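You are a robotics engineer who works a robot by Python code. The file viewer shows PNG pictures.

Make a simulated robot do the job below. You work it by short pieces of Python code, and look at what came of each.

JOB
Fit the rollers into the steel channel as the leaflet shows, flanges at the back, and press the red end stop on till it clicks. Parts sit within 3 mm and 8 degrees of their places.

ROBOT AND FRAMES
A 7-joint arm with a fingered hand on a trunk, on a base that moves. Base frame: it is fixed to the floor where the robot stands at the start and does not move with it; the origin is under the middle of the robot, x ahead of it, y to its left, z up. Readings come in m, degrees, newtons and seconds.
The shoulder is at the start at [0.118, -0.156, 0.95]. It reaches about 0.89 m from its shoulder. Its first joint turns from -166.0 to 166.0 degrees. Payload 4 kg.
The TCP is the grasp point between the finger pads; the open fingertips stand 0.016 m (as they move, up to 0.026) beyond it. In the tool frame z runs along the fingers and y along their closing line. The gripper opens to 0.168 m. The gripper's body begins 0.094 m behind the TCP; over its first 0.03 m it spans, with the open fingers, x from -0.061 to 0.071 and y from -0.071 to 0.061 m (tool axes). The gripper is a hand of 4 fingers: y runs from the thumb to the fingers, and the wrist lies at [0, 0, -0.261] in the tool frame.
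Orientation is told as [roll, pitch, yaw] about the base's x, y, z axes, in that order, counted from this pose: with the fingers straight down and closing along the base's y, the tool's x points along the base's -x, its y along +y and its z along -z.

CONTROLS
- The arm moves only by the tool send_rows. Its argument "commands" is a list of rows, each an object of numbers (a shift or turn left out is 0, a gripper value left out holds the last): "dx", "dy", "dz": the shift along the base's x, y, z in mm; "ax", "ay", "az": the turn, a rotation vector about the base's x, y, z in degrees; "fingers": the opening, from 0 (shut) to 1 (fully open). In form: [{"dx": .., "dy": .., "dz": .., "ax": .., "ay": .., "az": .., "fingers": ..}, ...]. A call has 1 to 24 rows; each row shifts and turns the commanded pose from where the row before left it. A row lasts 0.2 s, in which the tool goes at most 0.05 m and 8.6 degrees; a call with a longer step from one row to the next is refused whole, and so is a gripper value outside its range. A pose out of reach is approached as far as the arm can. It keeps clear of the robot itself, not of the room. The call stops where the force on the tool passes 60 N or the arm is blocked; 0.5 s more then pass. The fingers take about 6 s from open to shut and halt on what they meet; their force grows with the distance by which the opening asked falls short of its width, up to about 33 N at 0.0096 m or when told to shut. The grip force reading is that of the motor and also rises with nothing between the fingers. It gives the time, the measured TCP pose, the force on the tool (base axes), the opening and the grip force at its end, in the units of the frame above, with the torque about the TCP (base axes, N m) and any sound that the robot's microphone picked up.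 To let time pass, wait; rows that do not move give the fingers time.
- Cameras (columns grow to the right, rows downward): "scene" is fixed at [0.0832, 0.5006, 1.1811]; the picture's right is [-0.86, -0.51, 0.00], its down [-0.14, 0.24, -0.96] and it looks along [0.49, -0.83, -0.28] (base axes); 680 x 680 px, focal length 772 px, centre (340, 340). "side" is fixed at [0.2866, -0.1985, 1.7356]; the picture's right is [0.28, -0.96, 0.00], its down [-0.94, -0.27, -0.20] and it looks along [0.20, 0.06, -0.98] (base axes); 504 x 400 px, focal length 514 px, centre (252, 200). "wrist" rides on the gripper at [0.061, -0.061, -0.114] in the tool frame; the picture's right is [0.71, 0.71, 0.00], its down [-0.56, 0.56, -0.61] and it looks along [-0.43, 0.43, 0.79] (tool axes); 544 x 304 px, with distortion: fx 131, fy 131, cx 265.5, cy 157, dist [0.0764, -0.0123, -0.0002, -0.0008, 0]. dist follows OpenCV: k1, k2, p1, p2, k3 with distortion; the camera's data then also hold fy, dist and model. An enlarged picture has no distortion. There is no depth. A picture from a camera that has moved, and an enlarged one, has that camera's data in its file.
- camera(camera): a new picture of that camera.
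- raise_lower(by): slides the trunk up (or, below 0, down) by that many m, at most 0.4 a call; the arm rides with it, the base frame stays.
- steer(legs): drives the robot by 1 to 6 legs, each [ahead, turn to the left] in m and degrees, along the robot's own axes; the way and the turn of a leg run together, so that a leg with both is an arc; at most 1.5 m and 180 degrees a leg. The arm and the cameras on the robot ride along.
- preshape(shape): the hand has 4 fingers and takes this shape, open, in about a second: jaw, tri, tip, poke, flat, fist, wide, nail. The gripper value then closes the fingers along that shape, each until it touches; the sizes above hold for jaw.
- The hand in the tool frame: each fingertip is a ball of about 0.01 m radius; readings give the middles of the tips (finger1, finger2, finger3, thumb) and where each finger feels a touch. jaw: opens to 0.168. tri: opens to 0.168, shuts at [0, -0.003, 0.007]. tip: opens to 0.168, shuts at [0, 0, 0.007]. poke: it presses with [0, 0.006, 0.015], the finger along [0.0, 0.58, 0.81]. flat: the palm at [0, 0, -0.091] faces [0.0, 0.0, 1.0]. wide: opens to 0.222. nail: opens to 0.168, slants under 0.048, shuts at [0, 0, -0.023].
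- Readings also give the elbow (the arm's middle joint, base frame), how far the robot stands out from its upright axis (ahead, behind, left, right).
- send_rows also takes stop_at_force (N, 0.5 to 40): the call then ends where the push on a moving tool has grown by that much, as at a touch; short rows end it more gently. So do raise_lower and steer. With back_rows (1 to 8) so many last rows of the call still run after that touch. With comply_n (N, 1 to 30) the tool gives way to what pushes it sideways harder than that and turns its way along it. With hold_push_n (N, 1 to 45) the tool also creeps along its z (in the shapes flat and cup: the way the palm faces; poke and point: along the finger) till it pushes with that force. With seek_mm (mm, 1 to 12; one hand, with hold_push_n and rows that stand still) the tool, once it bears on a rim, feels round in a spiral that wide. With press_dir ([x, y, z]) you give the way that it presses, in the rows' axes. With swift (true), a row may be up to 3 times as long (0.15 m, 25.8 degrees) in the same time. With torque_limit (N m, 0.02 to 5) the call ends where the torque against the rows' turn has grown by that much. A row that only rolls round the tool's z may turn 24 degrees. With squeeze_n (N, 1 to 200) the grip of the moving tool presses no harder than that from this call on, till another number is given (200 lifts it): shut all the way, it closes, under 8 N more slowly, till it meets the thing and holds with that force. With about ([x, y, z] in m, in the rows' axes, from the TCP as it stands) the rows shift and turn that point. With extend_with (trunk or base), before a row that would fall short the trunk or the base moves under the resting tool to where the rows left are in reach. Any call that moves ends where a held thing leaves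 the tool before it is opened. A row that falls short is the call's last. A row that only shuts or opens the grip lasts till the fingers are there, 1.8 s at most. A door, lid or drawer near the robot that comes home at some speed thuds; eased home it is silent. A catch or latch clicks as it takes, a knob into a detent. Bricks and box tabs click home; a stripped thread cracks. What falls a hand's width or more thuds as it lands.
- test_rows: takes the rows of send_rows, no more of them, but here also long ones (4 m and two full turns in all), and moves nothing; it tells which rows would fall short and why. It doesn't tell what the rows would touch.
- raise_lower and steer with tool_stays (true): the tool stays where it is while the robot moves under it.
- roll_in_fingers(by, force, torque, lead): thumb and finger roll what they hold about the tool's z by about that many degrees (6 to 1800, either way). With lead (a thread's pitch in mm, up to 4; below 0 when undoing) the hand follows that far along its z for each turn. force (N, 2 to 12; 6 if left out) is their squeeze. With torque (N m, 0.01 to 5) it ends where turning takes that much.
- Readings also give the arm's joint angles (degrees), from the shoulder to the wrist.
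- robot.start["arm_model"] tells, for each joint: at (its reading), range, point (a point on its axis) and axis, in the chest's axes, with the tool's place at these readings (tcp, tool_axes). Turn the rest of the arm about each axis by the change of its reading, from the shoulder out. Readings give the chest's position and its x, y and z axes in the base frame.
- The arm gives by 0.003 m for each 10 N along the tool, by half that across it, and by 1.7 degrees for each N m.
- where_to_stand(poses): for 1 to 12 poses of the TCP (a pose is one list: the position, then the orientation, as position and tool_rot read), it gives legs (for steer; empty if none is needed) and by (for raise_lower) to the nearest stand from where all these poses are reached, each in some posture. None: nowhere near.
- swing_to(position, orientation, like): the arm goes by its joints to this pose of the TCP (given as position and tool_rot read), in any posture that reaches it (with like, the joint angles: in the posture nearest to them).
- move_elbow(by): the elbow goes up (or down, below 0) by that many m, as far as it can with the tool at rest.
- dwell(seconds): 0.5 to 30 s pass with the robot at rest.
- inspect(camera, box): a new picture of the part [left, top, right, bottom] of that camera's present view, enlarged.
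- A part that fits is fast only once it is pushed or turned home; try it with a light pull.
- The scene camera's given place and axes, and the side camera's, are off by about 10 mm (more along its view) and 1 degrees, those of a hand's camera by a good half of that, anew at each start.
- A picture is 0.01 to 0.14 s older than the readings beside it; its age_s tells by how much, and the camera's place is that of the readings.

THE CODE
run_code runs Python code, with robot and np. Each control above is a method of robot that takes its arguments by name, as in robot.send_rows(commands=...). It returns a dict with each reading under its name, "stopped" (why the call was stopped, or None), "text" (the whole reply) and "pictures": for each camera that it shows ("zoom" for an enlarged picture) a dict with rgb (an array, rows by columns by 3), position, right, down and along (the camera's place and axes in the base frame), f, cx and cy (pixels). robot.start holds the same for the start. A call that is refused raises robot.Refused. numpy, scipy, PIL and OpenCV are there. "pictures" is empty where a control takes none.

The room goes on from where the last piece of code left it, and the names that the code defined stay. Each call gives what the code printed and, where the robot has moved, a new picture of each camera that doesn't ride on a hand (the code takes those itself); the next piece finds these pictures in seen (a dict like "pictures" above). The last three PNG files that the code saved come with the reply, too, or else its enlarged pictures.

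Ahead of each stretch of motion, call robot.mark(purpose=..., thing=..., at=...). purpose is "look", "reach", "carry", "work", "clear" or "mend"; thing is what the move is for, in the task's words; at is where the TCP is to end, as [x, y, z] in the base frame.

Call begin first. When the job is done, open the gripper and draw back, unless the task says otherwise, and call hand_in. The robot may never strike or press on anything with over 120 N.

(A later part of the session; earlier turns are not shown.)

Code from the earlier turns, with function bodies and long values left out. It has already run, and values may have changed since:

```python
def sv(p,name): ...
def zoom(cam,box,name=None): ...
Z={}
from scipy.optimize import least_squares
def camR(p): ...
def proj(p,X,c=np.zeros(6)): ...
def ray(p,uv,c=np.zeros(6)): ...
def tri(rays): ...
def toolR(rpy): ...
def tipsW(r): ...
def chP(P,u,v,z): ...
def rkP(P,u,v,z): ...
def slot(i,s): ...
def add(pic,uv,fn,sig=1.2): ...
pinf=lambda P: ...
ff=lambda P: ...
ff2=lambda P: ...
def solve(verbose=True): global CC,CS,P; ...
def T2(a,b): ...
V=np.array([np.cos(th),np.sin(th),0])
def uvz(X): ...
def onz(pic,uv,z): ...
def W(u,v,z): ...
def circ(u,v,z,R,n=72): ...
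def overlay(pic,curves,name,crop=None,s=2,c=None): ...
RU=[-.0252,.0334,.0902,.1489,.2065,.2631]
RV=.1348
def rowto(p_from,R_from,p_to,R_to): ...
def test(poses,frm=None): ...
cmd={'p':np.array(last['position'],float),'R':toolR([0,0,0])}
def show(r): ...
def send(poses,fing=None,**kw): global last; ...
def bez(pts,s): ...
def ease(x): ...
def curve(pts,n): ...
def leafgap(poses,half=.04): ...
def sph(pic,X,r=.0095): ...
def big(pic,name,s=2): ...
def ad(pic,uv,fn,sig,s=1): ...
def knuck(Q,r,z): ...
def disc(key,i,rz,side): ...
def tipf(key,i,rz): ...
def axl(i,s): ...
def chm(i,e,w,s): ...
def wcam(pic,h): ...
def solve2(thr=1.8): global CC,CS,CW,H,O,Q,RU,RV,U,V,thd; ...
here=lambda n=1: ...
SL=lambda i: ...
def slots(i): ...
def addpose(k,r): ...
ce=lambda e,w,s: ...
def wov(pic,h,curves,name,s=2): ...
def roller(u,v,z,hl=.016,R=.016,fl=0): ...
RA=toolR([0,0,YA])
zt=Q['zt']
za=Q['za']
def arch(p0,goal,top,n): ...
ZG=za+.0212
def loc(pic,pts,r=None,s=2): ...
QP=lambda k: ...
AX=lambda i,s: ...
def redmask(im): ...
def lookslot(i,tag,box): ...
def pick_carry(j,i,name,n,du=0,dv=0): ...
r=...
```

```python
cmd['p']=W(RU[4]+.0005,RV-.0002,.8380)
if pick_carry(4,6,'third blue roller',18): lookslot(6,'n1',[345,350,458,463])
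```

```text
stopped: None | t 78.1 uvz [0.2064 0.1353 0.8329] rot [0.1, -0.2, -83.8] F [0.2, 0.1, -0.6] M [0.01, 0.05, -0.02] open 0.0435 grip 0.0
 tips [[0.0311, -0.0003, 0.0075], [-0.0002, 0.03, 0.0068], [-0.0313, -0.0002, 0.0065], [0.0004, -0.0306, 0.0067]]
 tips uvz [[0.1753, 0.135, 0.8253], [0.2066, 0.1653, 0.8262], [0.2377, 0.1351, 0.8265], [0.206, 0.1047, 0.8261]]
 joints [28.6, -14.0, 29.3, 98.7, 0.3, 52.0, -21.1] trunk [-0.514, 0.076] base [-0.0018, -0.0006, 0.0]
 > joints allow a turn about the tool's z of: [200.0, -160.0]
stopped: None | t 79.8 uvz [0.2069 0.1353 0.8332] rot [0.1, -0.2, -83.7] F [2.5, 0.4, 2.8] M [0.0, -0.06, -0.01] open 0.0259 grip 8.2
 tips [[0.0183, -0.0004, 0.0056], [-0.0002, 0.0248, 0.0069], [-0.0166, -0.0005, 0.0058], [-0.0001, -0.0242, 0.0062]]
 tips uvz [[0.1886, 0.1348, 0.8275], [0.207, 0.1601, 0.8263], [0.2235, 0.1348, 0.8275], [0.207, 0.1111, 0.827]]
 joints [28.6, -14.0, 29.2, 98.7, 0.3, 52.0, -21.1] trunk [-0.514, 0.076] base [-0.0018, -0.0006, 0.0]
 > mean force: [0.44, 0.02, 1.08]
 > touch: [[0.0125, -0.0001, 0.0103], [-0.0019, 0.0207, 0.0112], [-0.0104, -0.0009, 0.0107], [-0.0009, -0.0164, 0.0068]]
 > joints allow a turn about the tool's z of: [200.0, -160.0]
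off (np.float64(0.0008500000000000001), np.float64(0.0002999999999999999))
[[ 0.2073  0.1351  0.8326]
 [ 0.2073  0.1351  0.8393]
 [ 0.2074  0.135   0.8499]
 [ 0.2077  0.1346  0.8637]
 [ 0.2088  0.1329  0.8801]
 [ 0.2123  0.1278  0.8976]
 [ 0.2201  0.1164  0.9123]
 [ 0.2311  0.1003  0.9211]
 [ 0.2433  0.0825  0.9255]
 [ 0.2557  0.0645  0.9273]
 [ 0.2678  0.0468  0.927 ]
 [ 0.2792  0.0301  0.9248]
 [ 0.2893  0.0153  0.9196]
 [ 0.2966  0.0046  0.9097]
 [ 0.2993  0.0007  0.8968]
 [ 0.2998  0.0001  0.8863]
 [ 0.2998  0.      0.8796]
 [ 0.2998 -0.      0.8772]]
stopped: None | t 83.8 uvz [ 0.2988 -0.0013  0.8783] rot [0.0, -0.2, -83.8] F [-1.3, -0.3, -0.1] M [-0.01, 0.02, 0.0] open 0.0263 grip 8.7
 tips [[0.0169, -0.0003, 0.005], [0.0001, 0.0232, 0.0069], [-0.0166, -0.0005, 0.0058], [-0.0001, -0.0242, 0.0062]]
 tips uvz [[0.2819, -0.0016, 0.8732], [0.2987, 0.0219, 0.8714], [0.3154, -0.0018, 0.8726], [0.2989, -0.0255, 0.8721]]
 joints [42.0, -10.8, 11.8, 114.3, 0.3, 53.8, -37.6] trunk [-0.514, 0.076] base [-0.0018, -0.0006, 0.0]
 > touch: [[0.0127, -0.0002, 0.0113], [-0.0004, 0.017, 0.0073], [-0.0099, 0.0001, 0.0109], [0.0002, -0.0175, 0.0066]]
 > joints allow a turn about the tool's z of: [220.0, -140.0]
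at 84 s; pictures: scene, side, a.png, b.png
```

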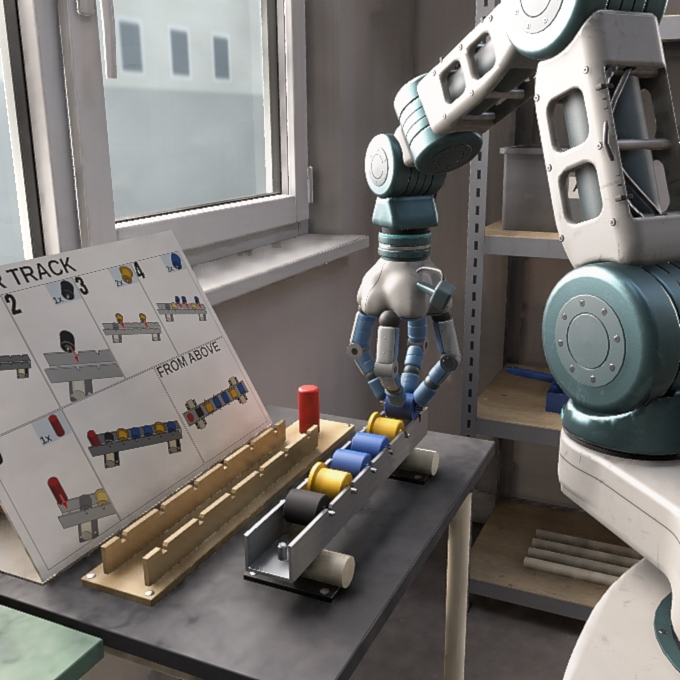

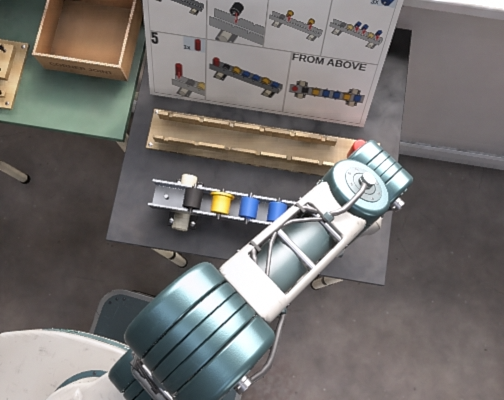

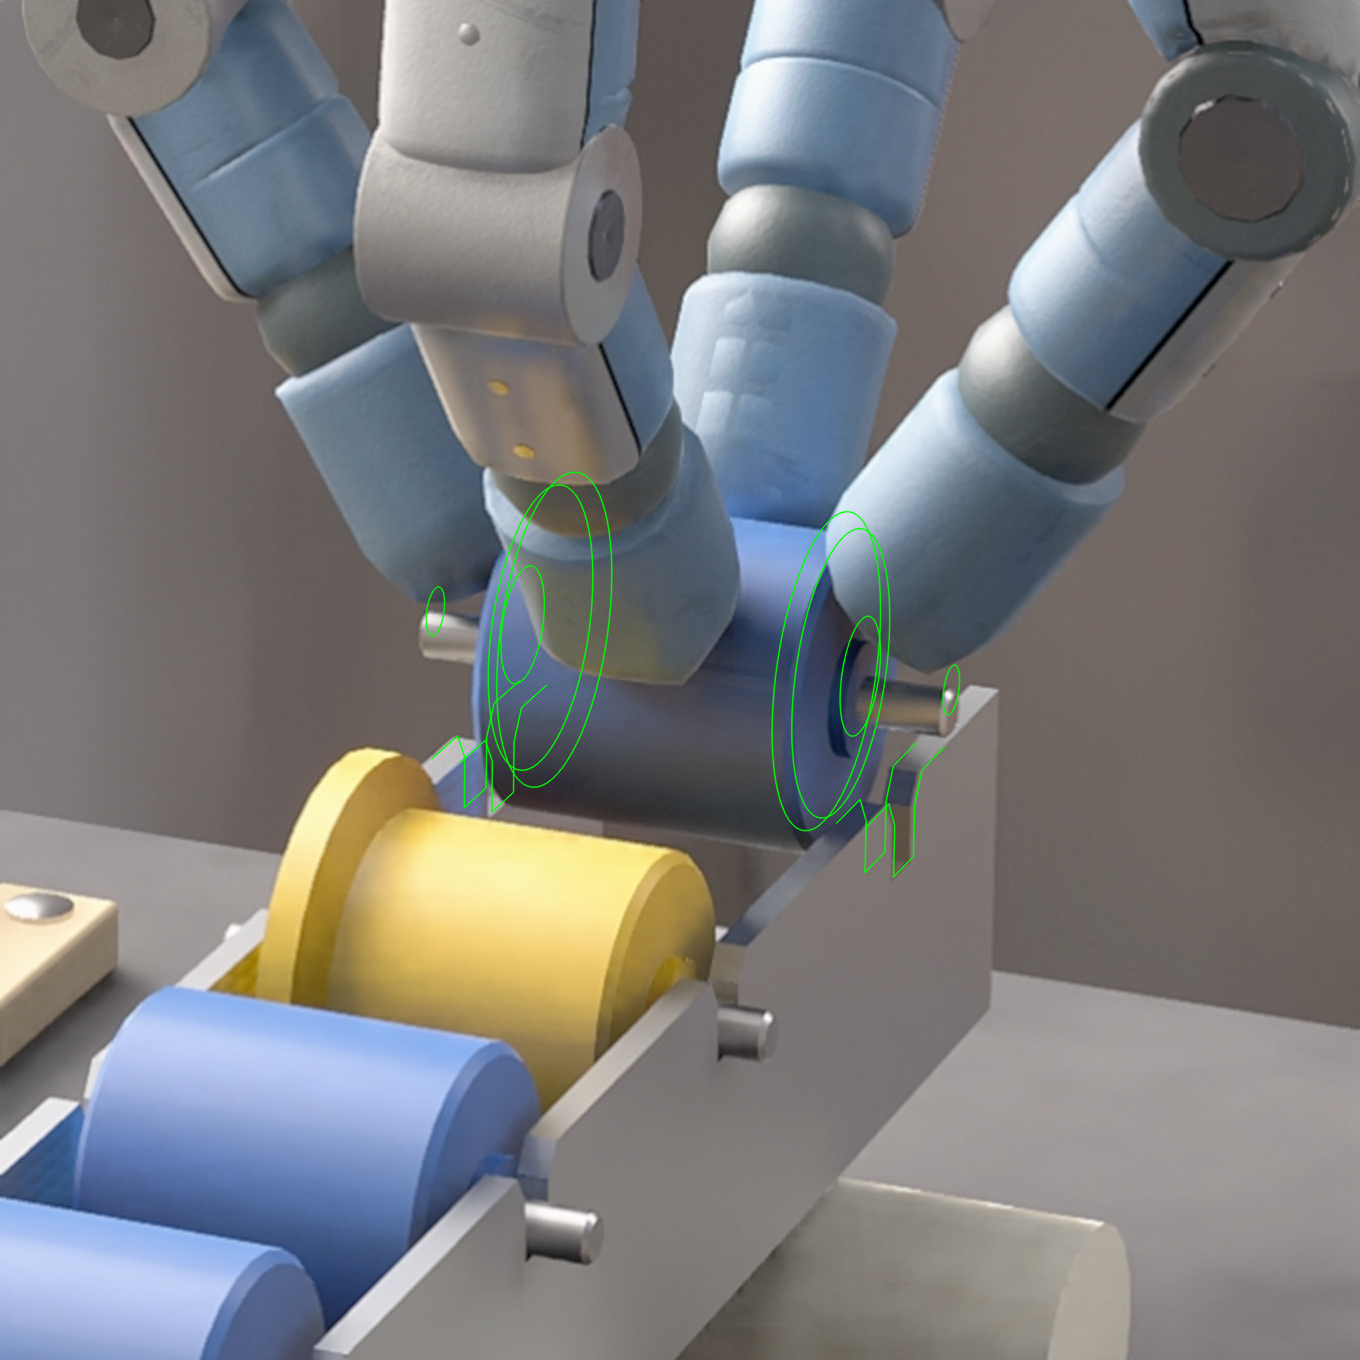

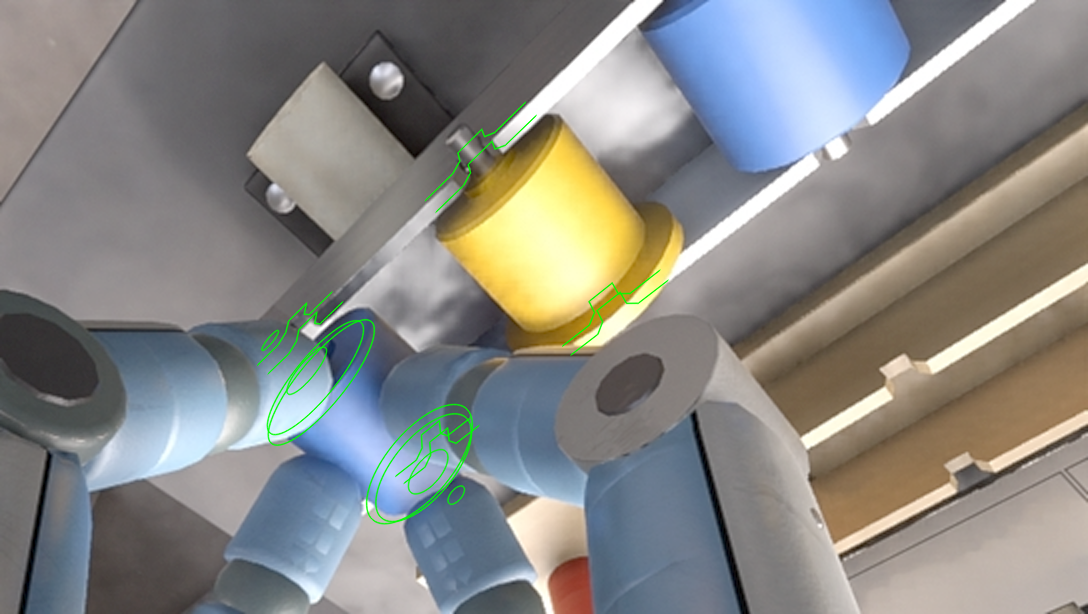

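```python
r=send([(W(SL(6)+.0024,.0006,z),RA) for z in(.8755,.871,.8665,zt+.0168)],stop_at_force=4)
Z['c_n2']=zoom('scene',[345,360,458,473]); big('c_n2','a.png',1)
```

```text
stopped: None | t 85.1 uvz [0.3007 0.0022 0.865 ] rot [0.0, -0.1, -83.7] F [0.3, 0.9, 0.0] M [0.02, 0.01, 0.04] open 0.0263 grip 5.6
 tips [[0.0169, -0.0001, 0.0066], [0.0001, 0.0232, 0.0069], [-0.0166, -0.0005, 0.0058], [-0.0001, -0.0242, 0.0062]]
 tips uvz [[0.2838, 0.002, 0.8584], [0.3006, 0.0254, 0.8581], [0.3173, 0.0017, 0.8592], [0.3009, -0.022, 0.8588]]
 joints [42.1, -10.7, 14.1, 114.7, 0.2, 51.2, -37.8] trunk [-0.514, 0.076] base [-0.0018, -0.0006, 0.0]
 > touch: [[0.0129, -0.0001, 0.0107], [0.0004, 0.0169, 0.0074], [-0.0103, 0.0002, 0.0103], [-0.0006, -0.0173, 0.0061]]
 > joints allow a turn about the tool's z of: [220.0, -140.0]
at 85 s; pictures: scene, side, a.png
```

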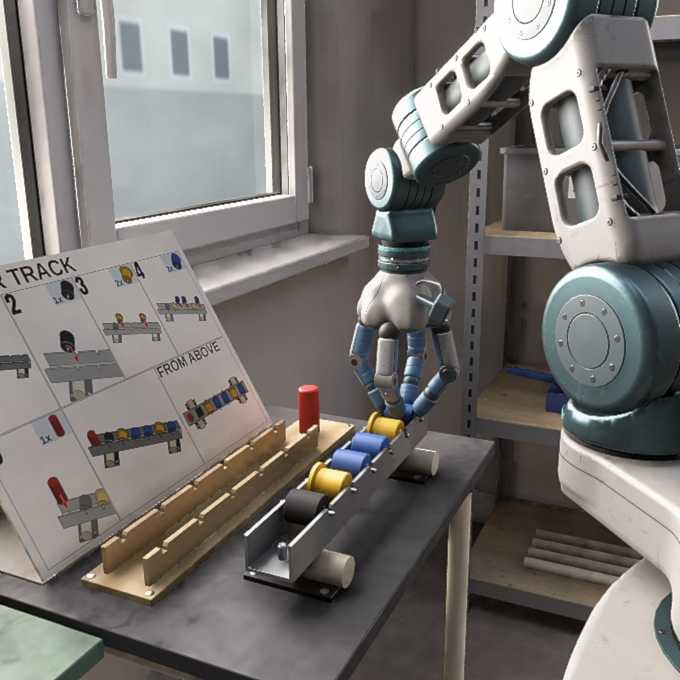

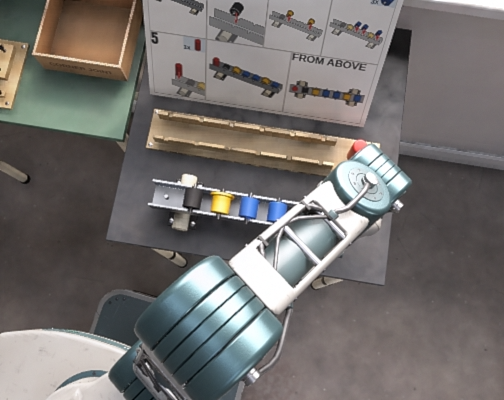

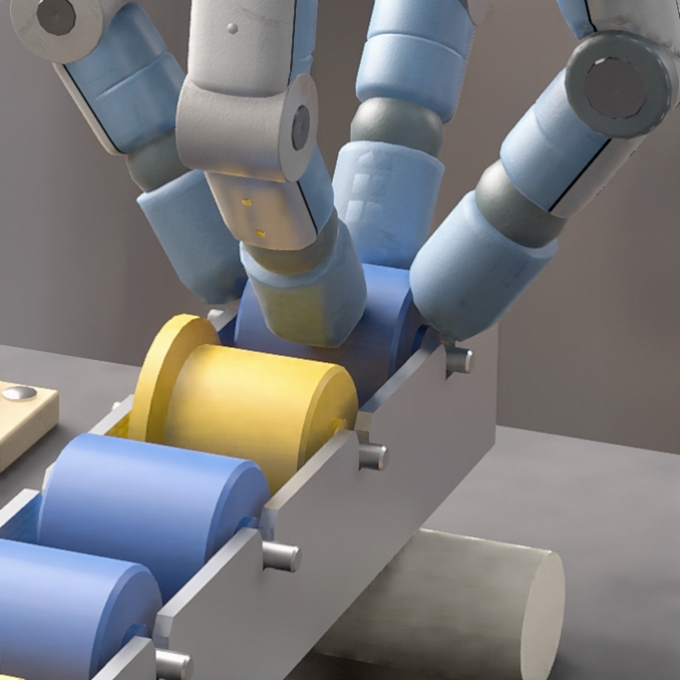

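```python
robot.mark(purpose='clear',thing='third blue roller',at=list(W(SL(6),0,.89)))
r=send(here(1),0.22)
RED=uvz(QP('red')); print(RED,uvz(QP('rs3')))
def hc(u,v,z,R,n=60): return np.array([W(u+R*np.cos(t),v+R*np.sin(t),z) for t in np.linspace(0,2*np.pi,n)])
def stop(u,v,ztop,h=.062,R=.014): return [hc(u,v,ztop,R-.003),hc(u,v,ztop-.003,R),hc(u,v,ztop-h/2,R),hc(u,v,ztop-h,R)]
if r['grasp_force']<1.5:
    cmd['p']=(cmd['p']+np.array(r['position']))/2
    p0=cmd['p'].copy(); goal=W(RED[0],RED[1],RED[2]+.008)
    ps=arch(p0,goal,.91,12); print(np.array([uvz(p) for p in ps]))
    robot.mark(purpose='reach',thing='red end stop',at=list(W(RED[0],RED[1],RED[2]-.008)))
    r=send([(p,RA) for p in ps],[.22]*2+[.26]*10)
    Z['w_o1']=zoom('wrist',[200,70,390,180]); wov('w_o1',(cmd['p'],cmd['R']),stop(*RED),'b.png')
Z['c_o1']=zoom('scene',[270,340,440,510]); overlay('c_o1',stop(*RED),'a.png',s=2)
overlay('s_r3',stop(*RED),'c.png',s=2)
```

```text
stopped: None | t 86.4 uvz [0.3012 0.0007 0.8642] rot [0.0, -0.2, -83.8] F [-0.3, 0.3, 0.2] M [-0.01, 0.0, -0.03] open 0.0371 grip 0.1
 tips [[0.0263, -0.0001, 0.0059], [0.0003, 0.0287, 0.0065], [-0.027, -0.0005, 0.0052], [0.0004, -0.0285, 0.0056]]
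 tips uvz [[0.2749, 0.0006, 0.8582], [0.3009, 0.0294, 0.8577], [0.3282, 0.0002, 0.8591], [0.3008, -0.0278, 0.8586]]
 joints [42.1, -10.7, 14.0, 114.7, 0.3, 51.2, -37.9] trunk [-0.514, 0.076] base [-0.0018, -0.0006, 0.0]
 > mean force: [-0.07, 0.5, 0.04]
 > joints allow a turn about the tool's z of: [220.0, -140.0]
[0.3276 0.1409 0.8486] [0.3668 0.102  0.7874]
[[0.3017 0.0007 0.8674]
 [0.3018 0.0012 0.8784]
 [0.3029 0.0074 0.8934]
 [0.3063 0.0256 0.9026]
 [0.3105 0.0486 0.9061]
 [0.3151 0.0732 0.9068]
 [0.3196 0.0978 0.9052]
 [0.3238 0.1205 0.9   ]
 [0.3267 0.1365 0.8876]
 [0.3275 0.1406 0.8716]
 [0.3276 0.1409 0.8606]
 [0.3276 0.1409 0.8566]]
stopped: None | t 89.3 uvz [0.3244 0.1407 0.8646] rot [0.1, 0.5, -83.6] F [-2.2, 3.8, 18.3] M [0.57, 0.14, 0.05] open 0.045 grip 0.1
 tips [[0.0295, 0.0004, 0.0057], [0.0001, 0.0311, 0.0068], [-0.0314, 0.0001, 0.0062], [-0.0005, -0.0315, 0.0063]]
 tips uvz [[0.2949, 0.141, 0.8592], [0.3242, 0.1718, 0.8579], [0.3558, 0.1409, 0.8581], [0.325, 0.1092, 0.8582]]
 joints [33.9, -7.2, 39.6, 74.6, -1.1, 66.1, -32.1] trunk [-0.514, 0.076] base [-0.0018, -0.0006, 0.0]
 > touch: [[0.0311, -0.0035, 0.0163], -, -, -]
 > joints allow a turn about the tool's z of: [210.0, -140.0]
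at 89 s; pictures: scene, side, b.png, a.png, c.png
```

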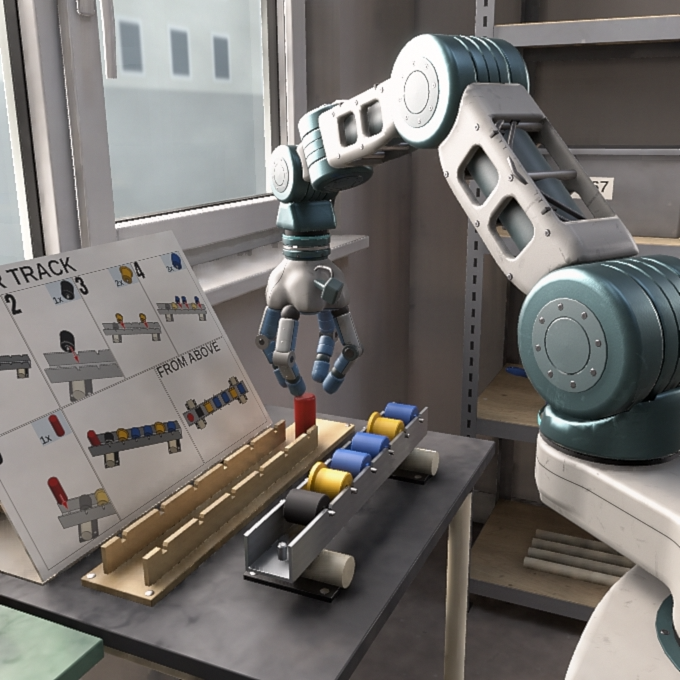

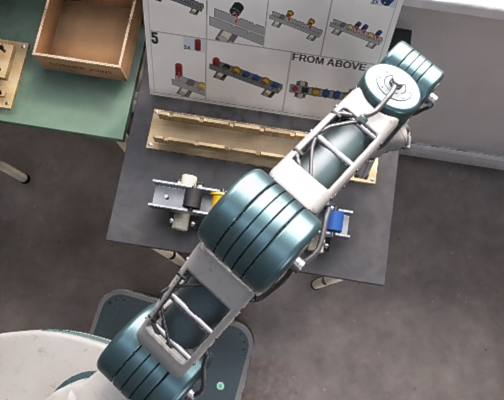

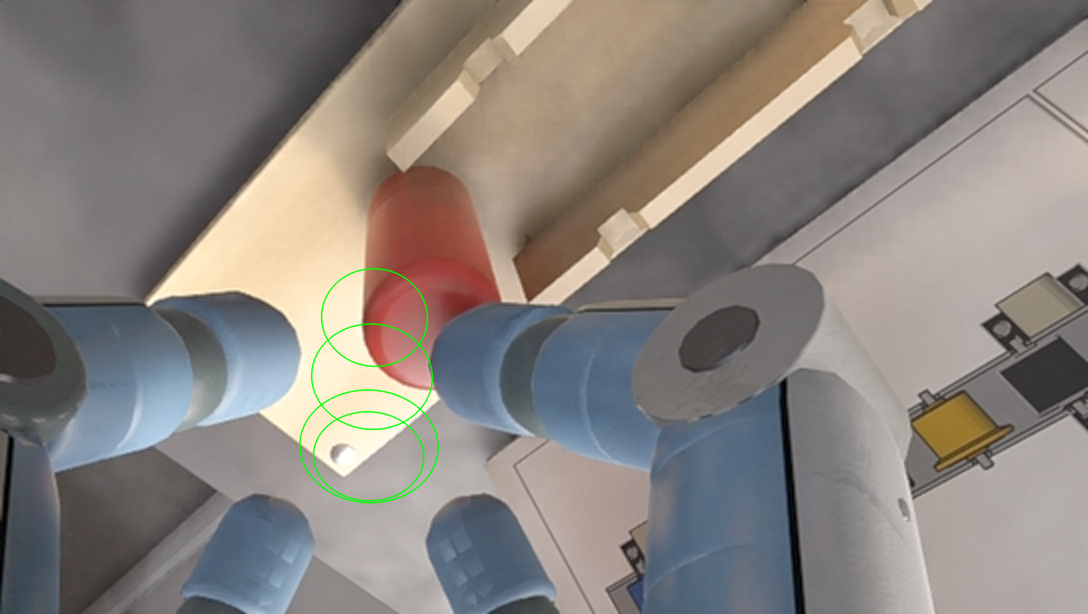

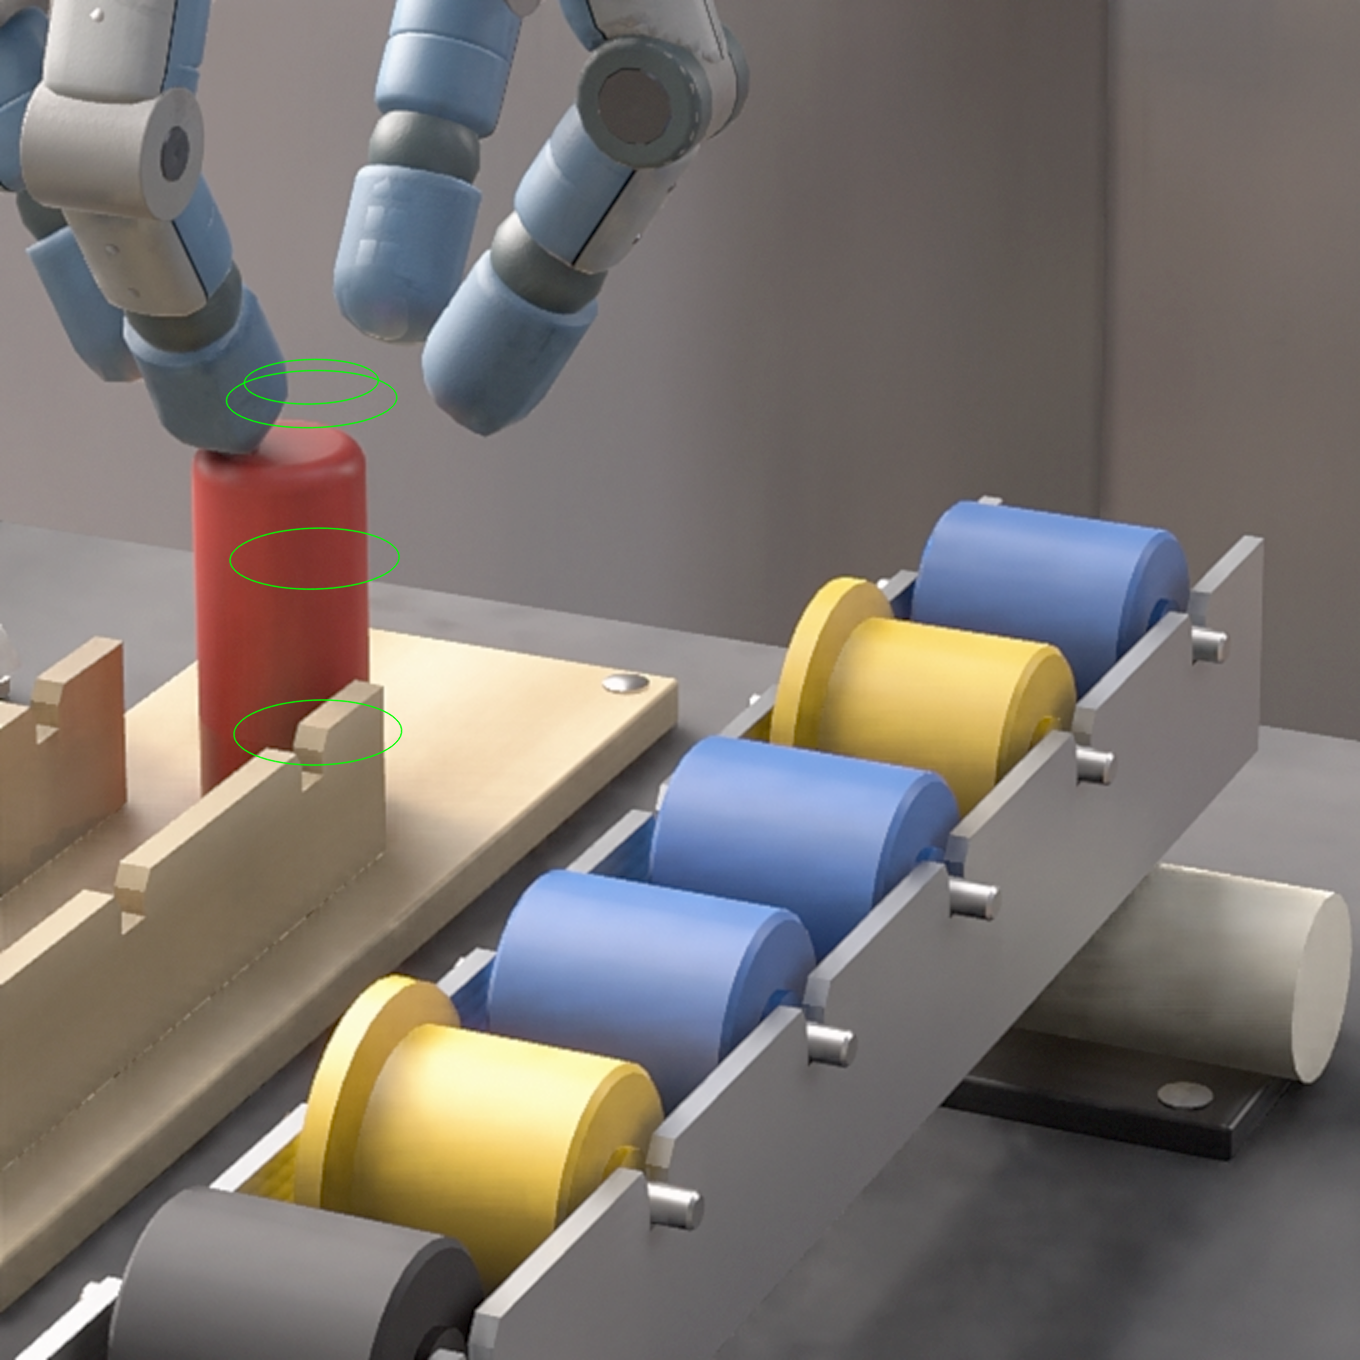

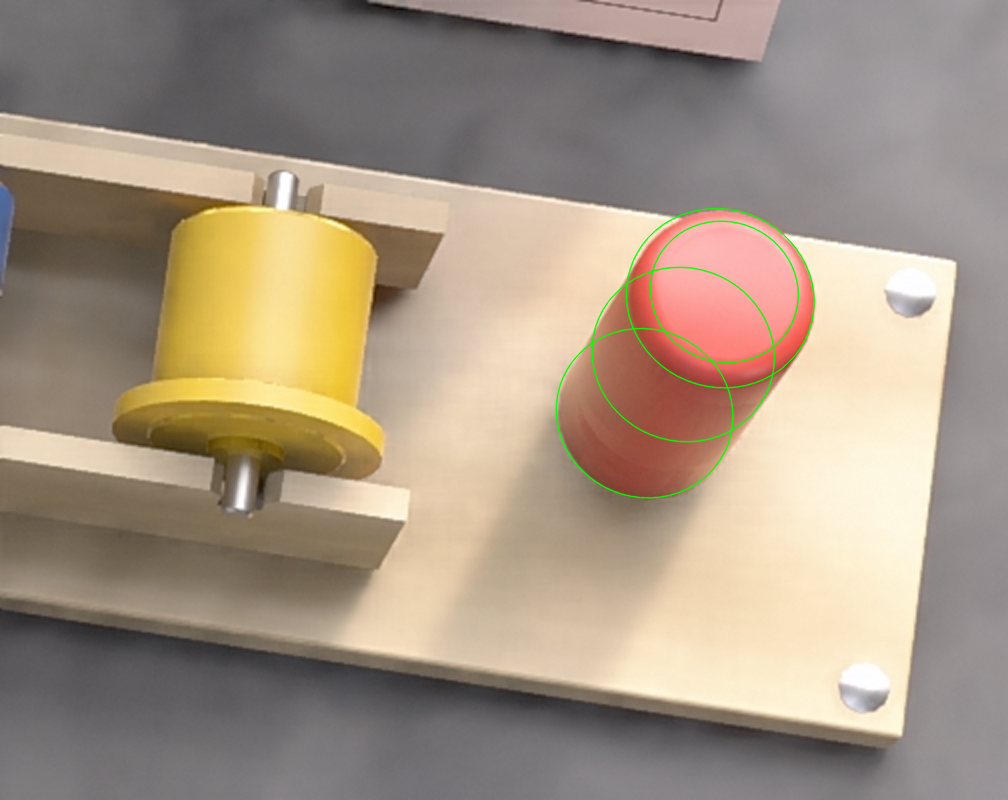

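```python
hh=loc('w_o1',[((343,454),QP('rs3')+0.0656*V),((405,172),QP('rfr')+.005*V),((386,152),QP('rfr'))])
Z['c_o2']=zoom('scene',[250,350,363,463])
m=redmask(Z['c_o2']['rgb']); ys=[330,380,430]; mid=[(np.where(m[y,200:480])[0][[0,-1]]+200) for y in ys]; print(mid)
def fitstop(cpic,rows,wpic,h,wrows,x0,xr=(0,680),wr=(150,280)):
    m=redmask(Z[cpic]['rgb']); rays=[]
    for y in rows:
        xs=np.where(m[y,xr[0]:xr[1]])[0]+xr[0]; rays+=[ray(Z[cpic],(xs[0],y+.5),CC),ray(Z[cpic],(xs[-1]+1,y+.5),CC)]
    m=redmask(Z[wpic]['rgb']); wc=wcam(wpic,h)
    for y in wrows:
        xs=np.where(m[y,wr[0]:wr[1]])[0]+wr[0]; print(y,xs[0],xs[-1],end=' | '); rays+=[ray(wc,(xs[0],y+.5),CW),ray(wc,(xs[-1]+1,y+.5),CW)]
    def res(x):
        c=W(x[0],x[1],0)[:2]; return [(abs(np.cross(np.r_[c-o[:2],0],np.r_[d[:2]/np.linalg.norm(d[:2]),0])[2])-x[2])*1000 for o,d in rays]
    s=least_squares(res,[x0[0],x0[1],.014],x_scale=.001); print(s.x,s.fun.round(2)); return s.x
x=fitstop('c_o2',ys,'w_o1',hh,[115,122,130,138],(.30,.137),xr=(200,480))
wov('w_o1',hh,stop(x[0],x[1],RED[2]),'b.png'); overlay('c_o2',stop(x[0],x[1],RED[2]),'a.png',s=1)
```

```text
seen [0.325  0.1395 0.8649] read [0.3244 0.1407 0.8646] cmd [0.3276 0.1409 0.8566] drot [-0.031  -0.0082 -0.011 ] res [-0.3  0.5 -0.5 -0.7  0.6  0.3]
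[array([265, 395]), array([267, 396]), array([203, 397])]
115 185 239 | 122 184 241 | 130 184 264 | 138 183 270 | [0.2983 0.1341 0.0158] [-3.9   0.09 -4.07  0.13  9.86  0.18 -0.36 -4.62 -0.04 -4.62 -0.22  3.28  0.05  4.23]
at 89 s; pictures: b.png, a.png
```

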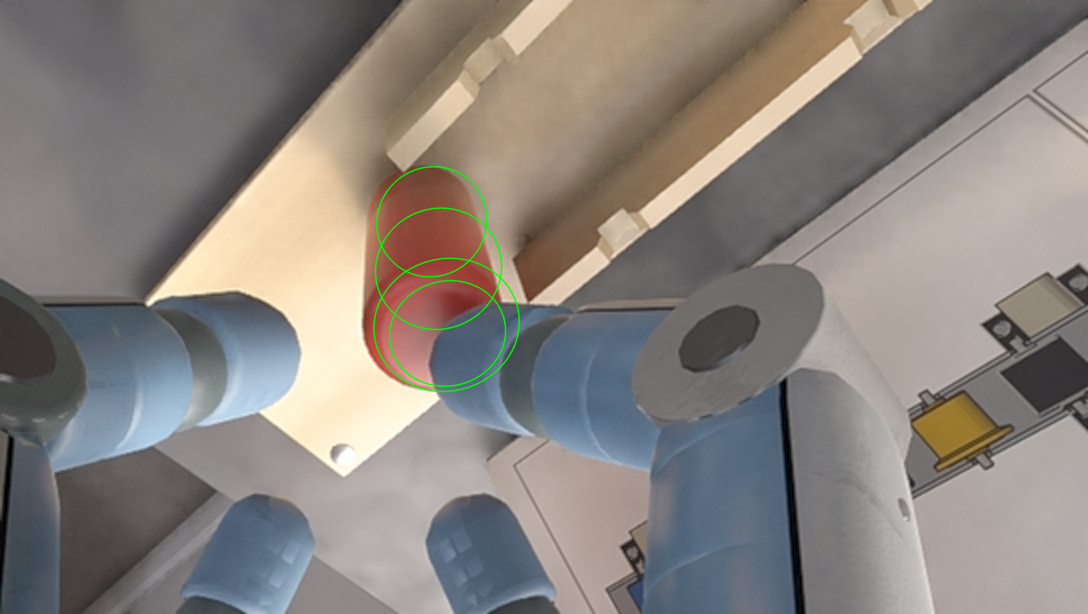

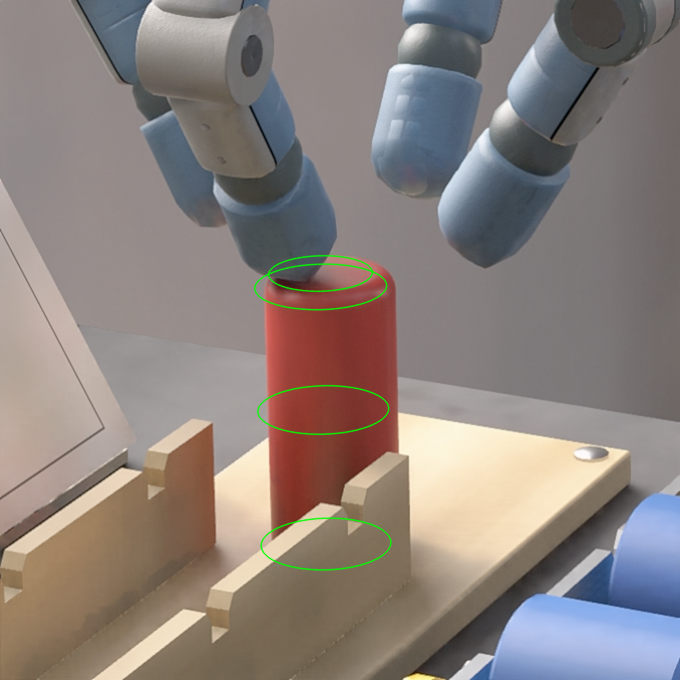

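```python
def fitcyl(rays,x0,R=.014):
    def res(x):
        c=W(x[0],x[1],0)[:2]; return [(abs(np.cross(np.r_[c-o[:2],0],np.r_[d[:2]/np.linalg.norm(d[:2]),0])[2])-R)*1000 for o,d in rays]
    s=least_squares(res,x0,x_scale=.001); print(s.x,s.fun.round(2)); return s.x,np.abs(s.fun).max()
wc=wcam('w_o1',hh)
x,e=fitcyl([ray(Z['c_o2'],uv,CC) for uv in[(265,330),(396,330),(267,380),(397,380)]]+[ray(wc,uv,CW) for uv in[(183,130),(182.5,145),(243,125),(248,145)]],(.30,.133))
if e<.8:
    RED=np.array([x[0],x[1],RED[2]])
    robot.mark(purpose='mend',thing='red end stop',at=list(W(RED[0],RED[1],.874)))
    u0,v0,z0=uvz(cmd['p'])
    pts=[(u0-.001,v0,.864),(u0-.002,v0,.872),(u0-.005,v0-.001,.877),((u0+RED[0])/2,(v0+RED[1])/2,.879),(RED[0]+.003,RED[1]+.001,.877),(RED[0],RED[1],.873)]
    r=send([(W(*p),RA) for p in pts])
    Z['w_p1']=zoom('wrist',[200,70,390,180]); wov('w_p1',(cmd['p'],cmd['R']),stop(*RED),'b.png')
    Z['c_p1']=zoom('scene',[250,350,363,463]); overlay('c_p1',stop(*RED),'a.png',s=1)
```

```text
[0.3008 0.1332] [-0.08  0.02 -0.25  0.06 -0.24 -0.37  0.02 -0.25]
stopped: None | t 91.0 uvz [0.3001 0.1328 0.8739] rot [0.0, -0.2, -83.6] F [0.5, -0.5, -0.5] M [-0.01, 0.0, -0.02] open 0.0435 grip 0.0
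 tips [[0.0314, -0.0001, 0.007], [0.0001, 0.0311, 0.0068], [-0.0314, 0.0001, 0.0062], [-0.0005, -0.0315, 0.0063]]
 tips uvz [[0.2688, 0.1326, 0.8668], [0.2999, 0.1639, 0.8671], [0.3315, 0.133, 0.8678], [0.3008, 0.1013, 0.8676]]
 joints [32.9, -8.6, 33.8, 82.4, 0.5, 63.8, -31.0] trunk [-0.514, 0.076] base [-0.0018, -0.0006, 0.0]
 > joints allow a turn about the tool's z of: [210.0, -150.0]
at 91 s; pictures: scene, side, b.png, a.png
```

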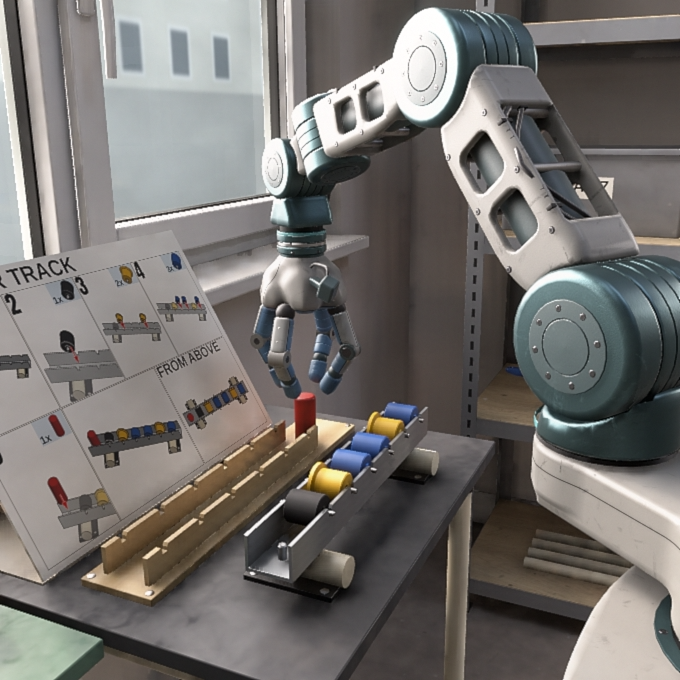

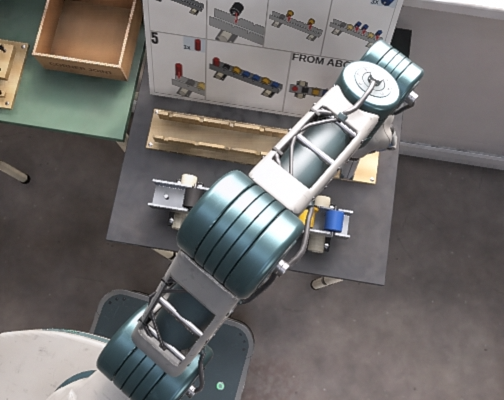

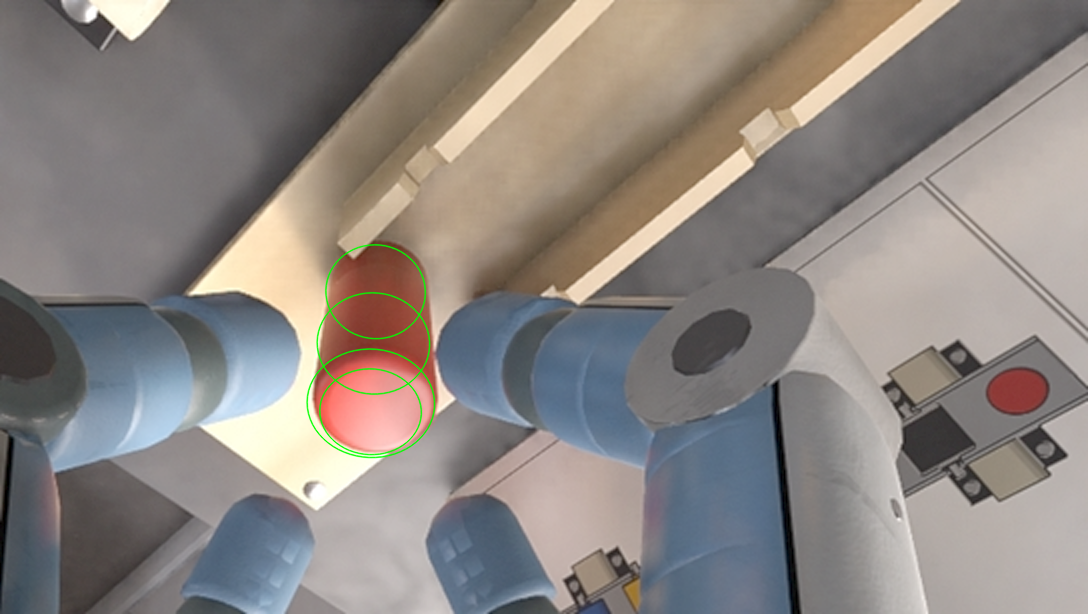

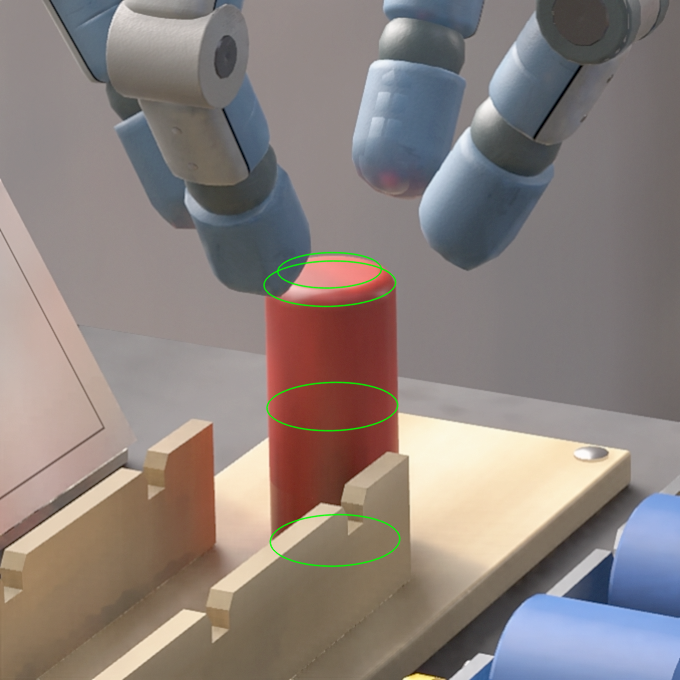

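```python
robot.mark(purpose='reach',thing='red end stop',at=list(W(RED[0],RED[1],.84)))
r=send([(W(RED[0]-.0003,RED[1],z),RA) for z in(.866,.856,.847,.8395)],stop_at_force=4)
Z['w_p2']=zoom('wrist',[200,70,390,190]); wov('w_p2',(cmd['p'],cmd['R']),stop(*RED),'b.png')
Z['c_p2']=zoom('scene',[250,350,363,463]); overlay('c_p2',stop(*RED),'a.png',s=1)
```

```text
stopped: None | t 92.8 uvz [0.3014 0.1332 0.8392] rot [0.0, -0.2, -83.7] F [-0.8, -0.4, 0.6] M [0.0, -0.01, 0.03] open 0.0435 grip 0.1
 tips [[0.0314, -0.0001, 0.007], [0.0001, 0.0311, 0.0068], [-0.0314, 0.0001, 0.0062], [-0.0005, -0.0315, 0.0063]]
 tips uvz [[0.27, 0.133, 0.8321], [0.3012, 0.1643, 0.8324], [0.3328, 0.1333, 0.8331], [0.302, 0.1017, 0.8329]]
 joints [32.9, -8.6, 36.7, 84.8, 0.3, 58.5, -30.9] trunk [-0.514, 0.076] base [-0.0018, -0.0006, 0.0]
 > joints allow a turn about the tool's z of: [210.0, -150.0]
at 93 s; pictures: scene, side, b.png, a.png
```

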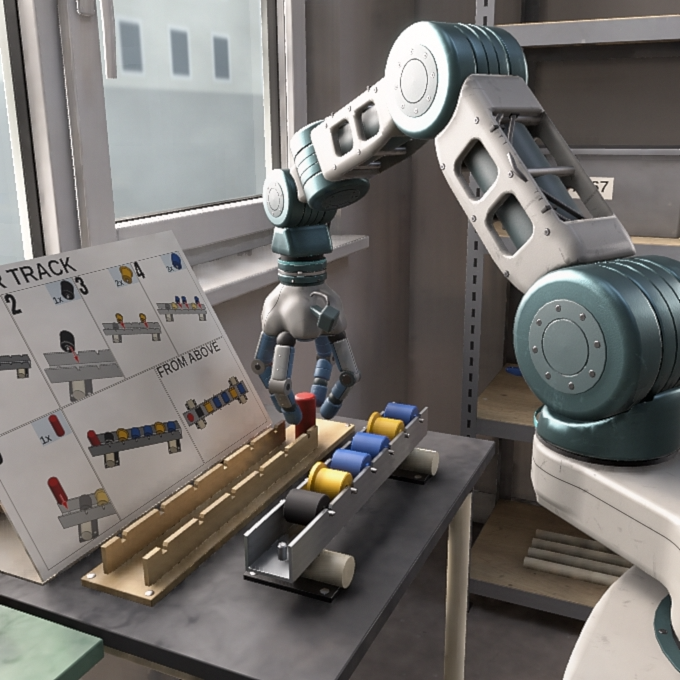

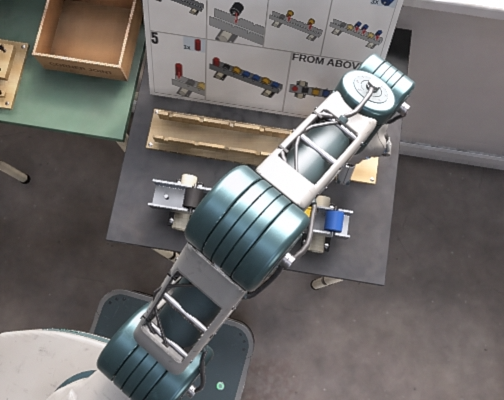

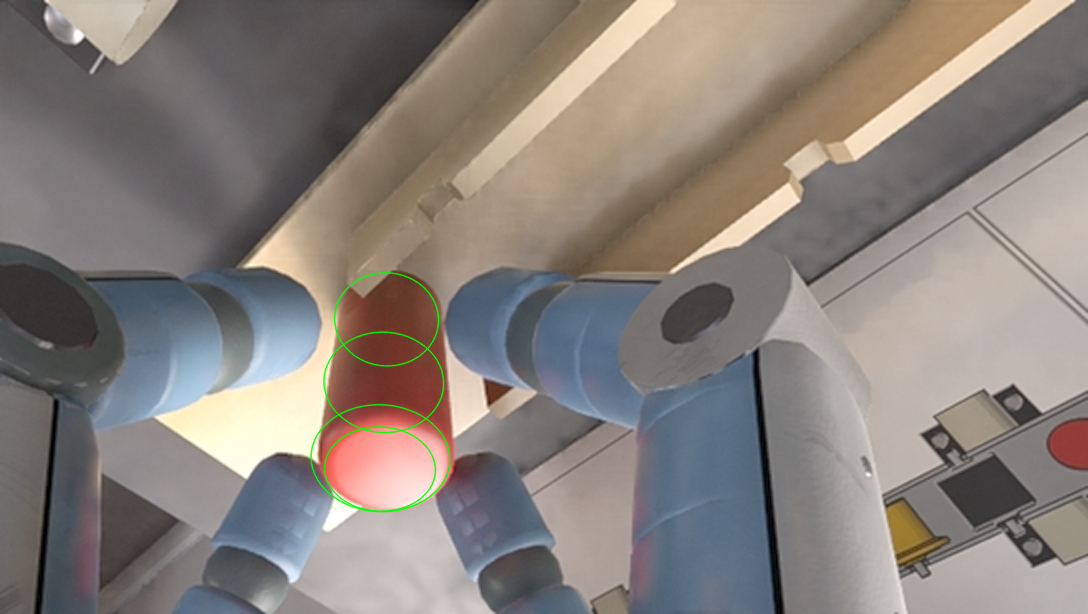

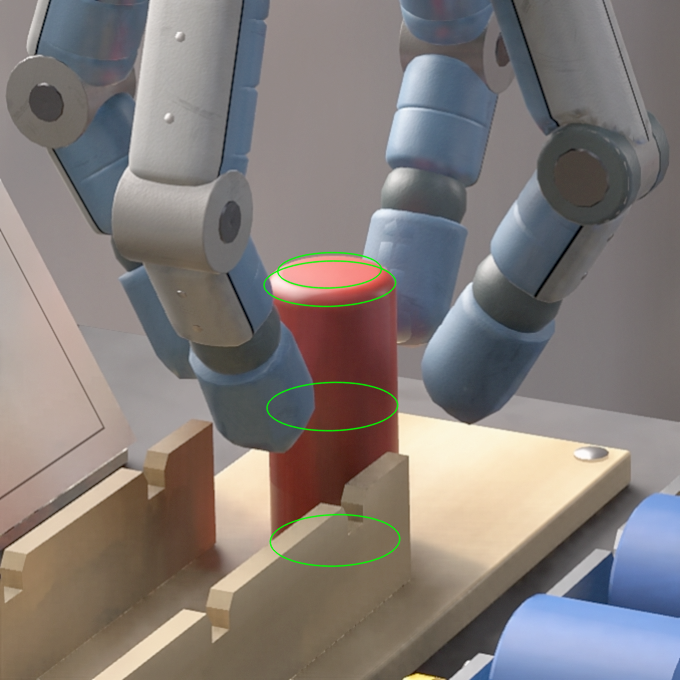

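```python
r=send(here(1),0.0,squeeze_n=25)
if not r['stopped'] and .022<r['opening']<.033:
    robot.mark(purpose='carry',thing='red end stop',at=list(W(0,0,.868)))
    p0=cmd['p'].copy(); goal=W(0,0,.891)
    ps=arch(p0,goal,.945,23); print(np.array([uvz(p) for p in ps]))
    r=send([(p,RA) for p in ps])
    X=uvz(cmd['p']); X[2]+=.009
    pin=[hc(0,0,zt-Q['hp'],.003),hc(0,0,zt-Q['hf'],.004)]
    Z['w_q1']=zoom('wrist',[215,90,335,180]); wov('w_q1',(cmd['p'],cmd['R']),stop(*X)+pin+slots(1),'b.png')
    Z['c_q1']=zoom('scene',[228,470,341,583]); overlay('c_q1',stop(*X)+pin,'a.png',s=2)
```

```text
stopped: None | t 94.5 uvz [0.3014 0.1331 0.8392] rot [0.0, -0.2, -83.7] F [0.1, 0.5, 0.5] M [0.02, -0.02, 0.0] open 0.022 grip 18.0
 tips [[0.0212, -0.0001, 0.0073], [0.0001, 0.0198, 0.0068], [-0.0203, 0.0002, 0.0053], [-0.0008, -0.0197, 0.0064]]
 tips uvz [[0.2802, 0.1329, 0.8318], [0.3013, 0.1529, 0.8324], [0.3217, 0.1333, 0.834], [0.3022, 0.1134, 0.8328]]
 joints [32.9, -8.6, 36.6, 84.8, 0.3, 58.5, -30.9] trunk [-0.514, 0.076] base [-0.0018, -0.0006, 0.0]
 > mean force: [0.08, -0.09, 0.26]
 > touch: [[0.0141, 0.0002, 0.006], [-0.0006, 0.0143, 0.0071], [-0.0132, 0.0003, 0.0066], [0.0002, -0.0139, 0.0059]]
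 > joints allow a turn about the tool's z of: [210.0, -150.0]
at 94 s; pictures: scene, side
```

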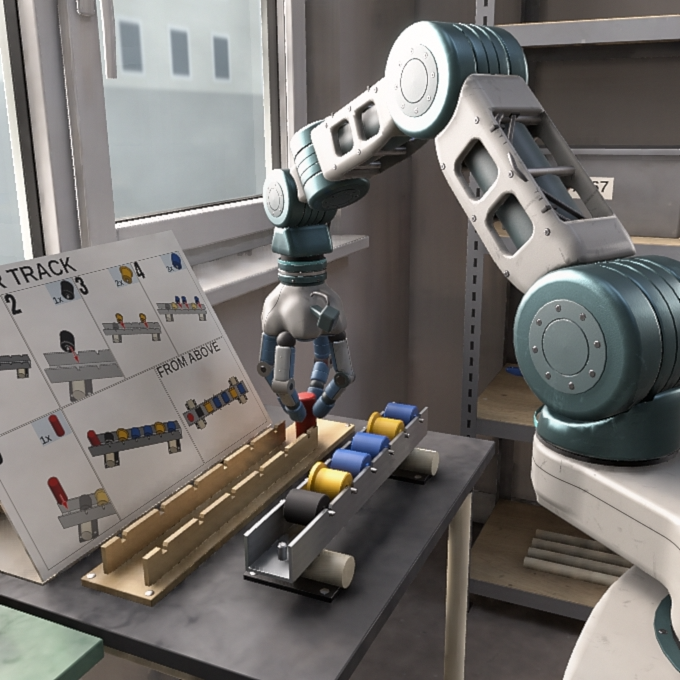

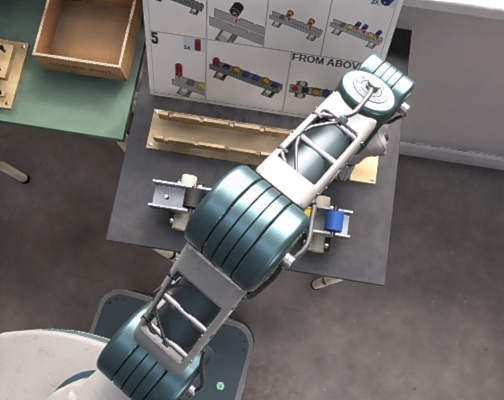

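```python
robot.mark(purpose='carry',thing='red end stop',at=list(W(0,0,.868)))
p0=cmd['p'].copy(); goal=W(0.0003,0,.891)
a=np.r_[p0[:2],.95]; b=np.r_[goal[:2],.955]
ps=curve([p0,a,a,b,b,b-[0,0,.015],goal],24); print(np.array([uvz(p) for p in ps]))
r=send([(p,RA) for p in ps])
X=uvz(cmd['p']); X[2]+=.009
pin=[hc(0,0,zt-Q['hp'],.003),hc(0,0,zt-Q['hf'],.004)]
Z['w_q1']=zoom('wrist',[215,90,335,180]); wov('w_q1',(cmd['p'],cmd['R']),stop(*X)+pin+slots(1),'b.png')
Z['c_q1']=zoom('scene',[228,470,341,583]); overlay('c_q1',stop(*X)+pin,'a.png',s=2)
```

```text
[[0.3005 0.1332 0.8417]
 [0.3005 0.1332 0.848 ]
 [0.3003 0.1331 0.8581]
 [0.2996 0.1328 0.8716]
 [0.2968 0.1316 0.8878]
 [0.2891 0.1281 0.9049]
 [0.2746 0.1217 0.919 ]
 [0.2554 0.1132 0.929 ]
 [0.2337 0.1035 0.9358]
 [0.2104 0.0932 0.9406]
 [0.1862 0.0825 0.9441]
 [0.1616 0.0716 0.9465]
 [0.1369 0.0606 0.9481]
 [0.1126 0.0498 0.949 ]
 [0.0889 0.0393 0.9492]
 [0.0662 0.0293 0.9486]
 [0.045  0.0198 0.947 ]
 [0.0257 0.0113 0.9437]
 [0.0096 0.0041 0.9366]
 [0.0016 0.0006 0.923 ]
 [0.0004 0.     0.9096]
 [0.0003 0.     0.8995]
 [0.0003 0.     0.8932]
 [0.0003 0.     0.891 ]]
stopped: None | t 99.8 uvz [ 0.001  -0.0006  0.8908] rot [-0.1, 0.1, -83.9] F [0.0, 0.6, -1.1] M [0.03, 0.01, -0.02] open 0.0225 grip 24.8
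 tips [[0.02, -0.0005, 0.006], [0.0001, 0.0198, 0.0068], [-0.0192, -0.0001, 0.0058], [-0.0008, -0.0197, 0.0064]]
 tips uvz [[-0.019, -0.0011, 0.8848], [0.0009, 0.0192, 0.884], [0.0202, -0.0007, 0.885], [0.0017, -0.0203, 0.8844]]
 joints [13.4, -24.9, -13.2, 139.7, -0.2, 53.5, 5.5] trunk [-0.514, 0.076] base [-0.0018, -0.0006, 0.0]
 > touch: [[0.014, 0.0003, 0.0058], [0.0004, 0.0144, 0.0071], [-0.0125, 0.0004, 0.0066], [0.0, -0.0138, 0.0064]]
 > joints allow a turn about the tool's z of: [190.0, -190.0]
at 100 s; pictures: scene, side, b.png, a.png
```

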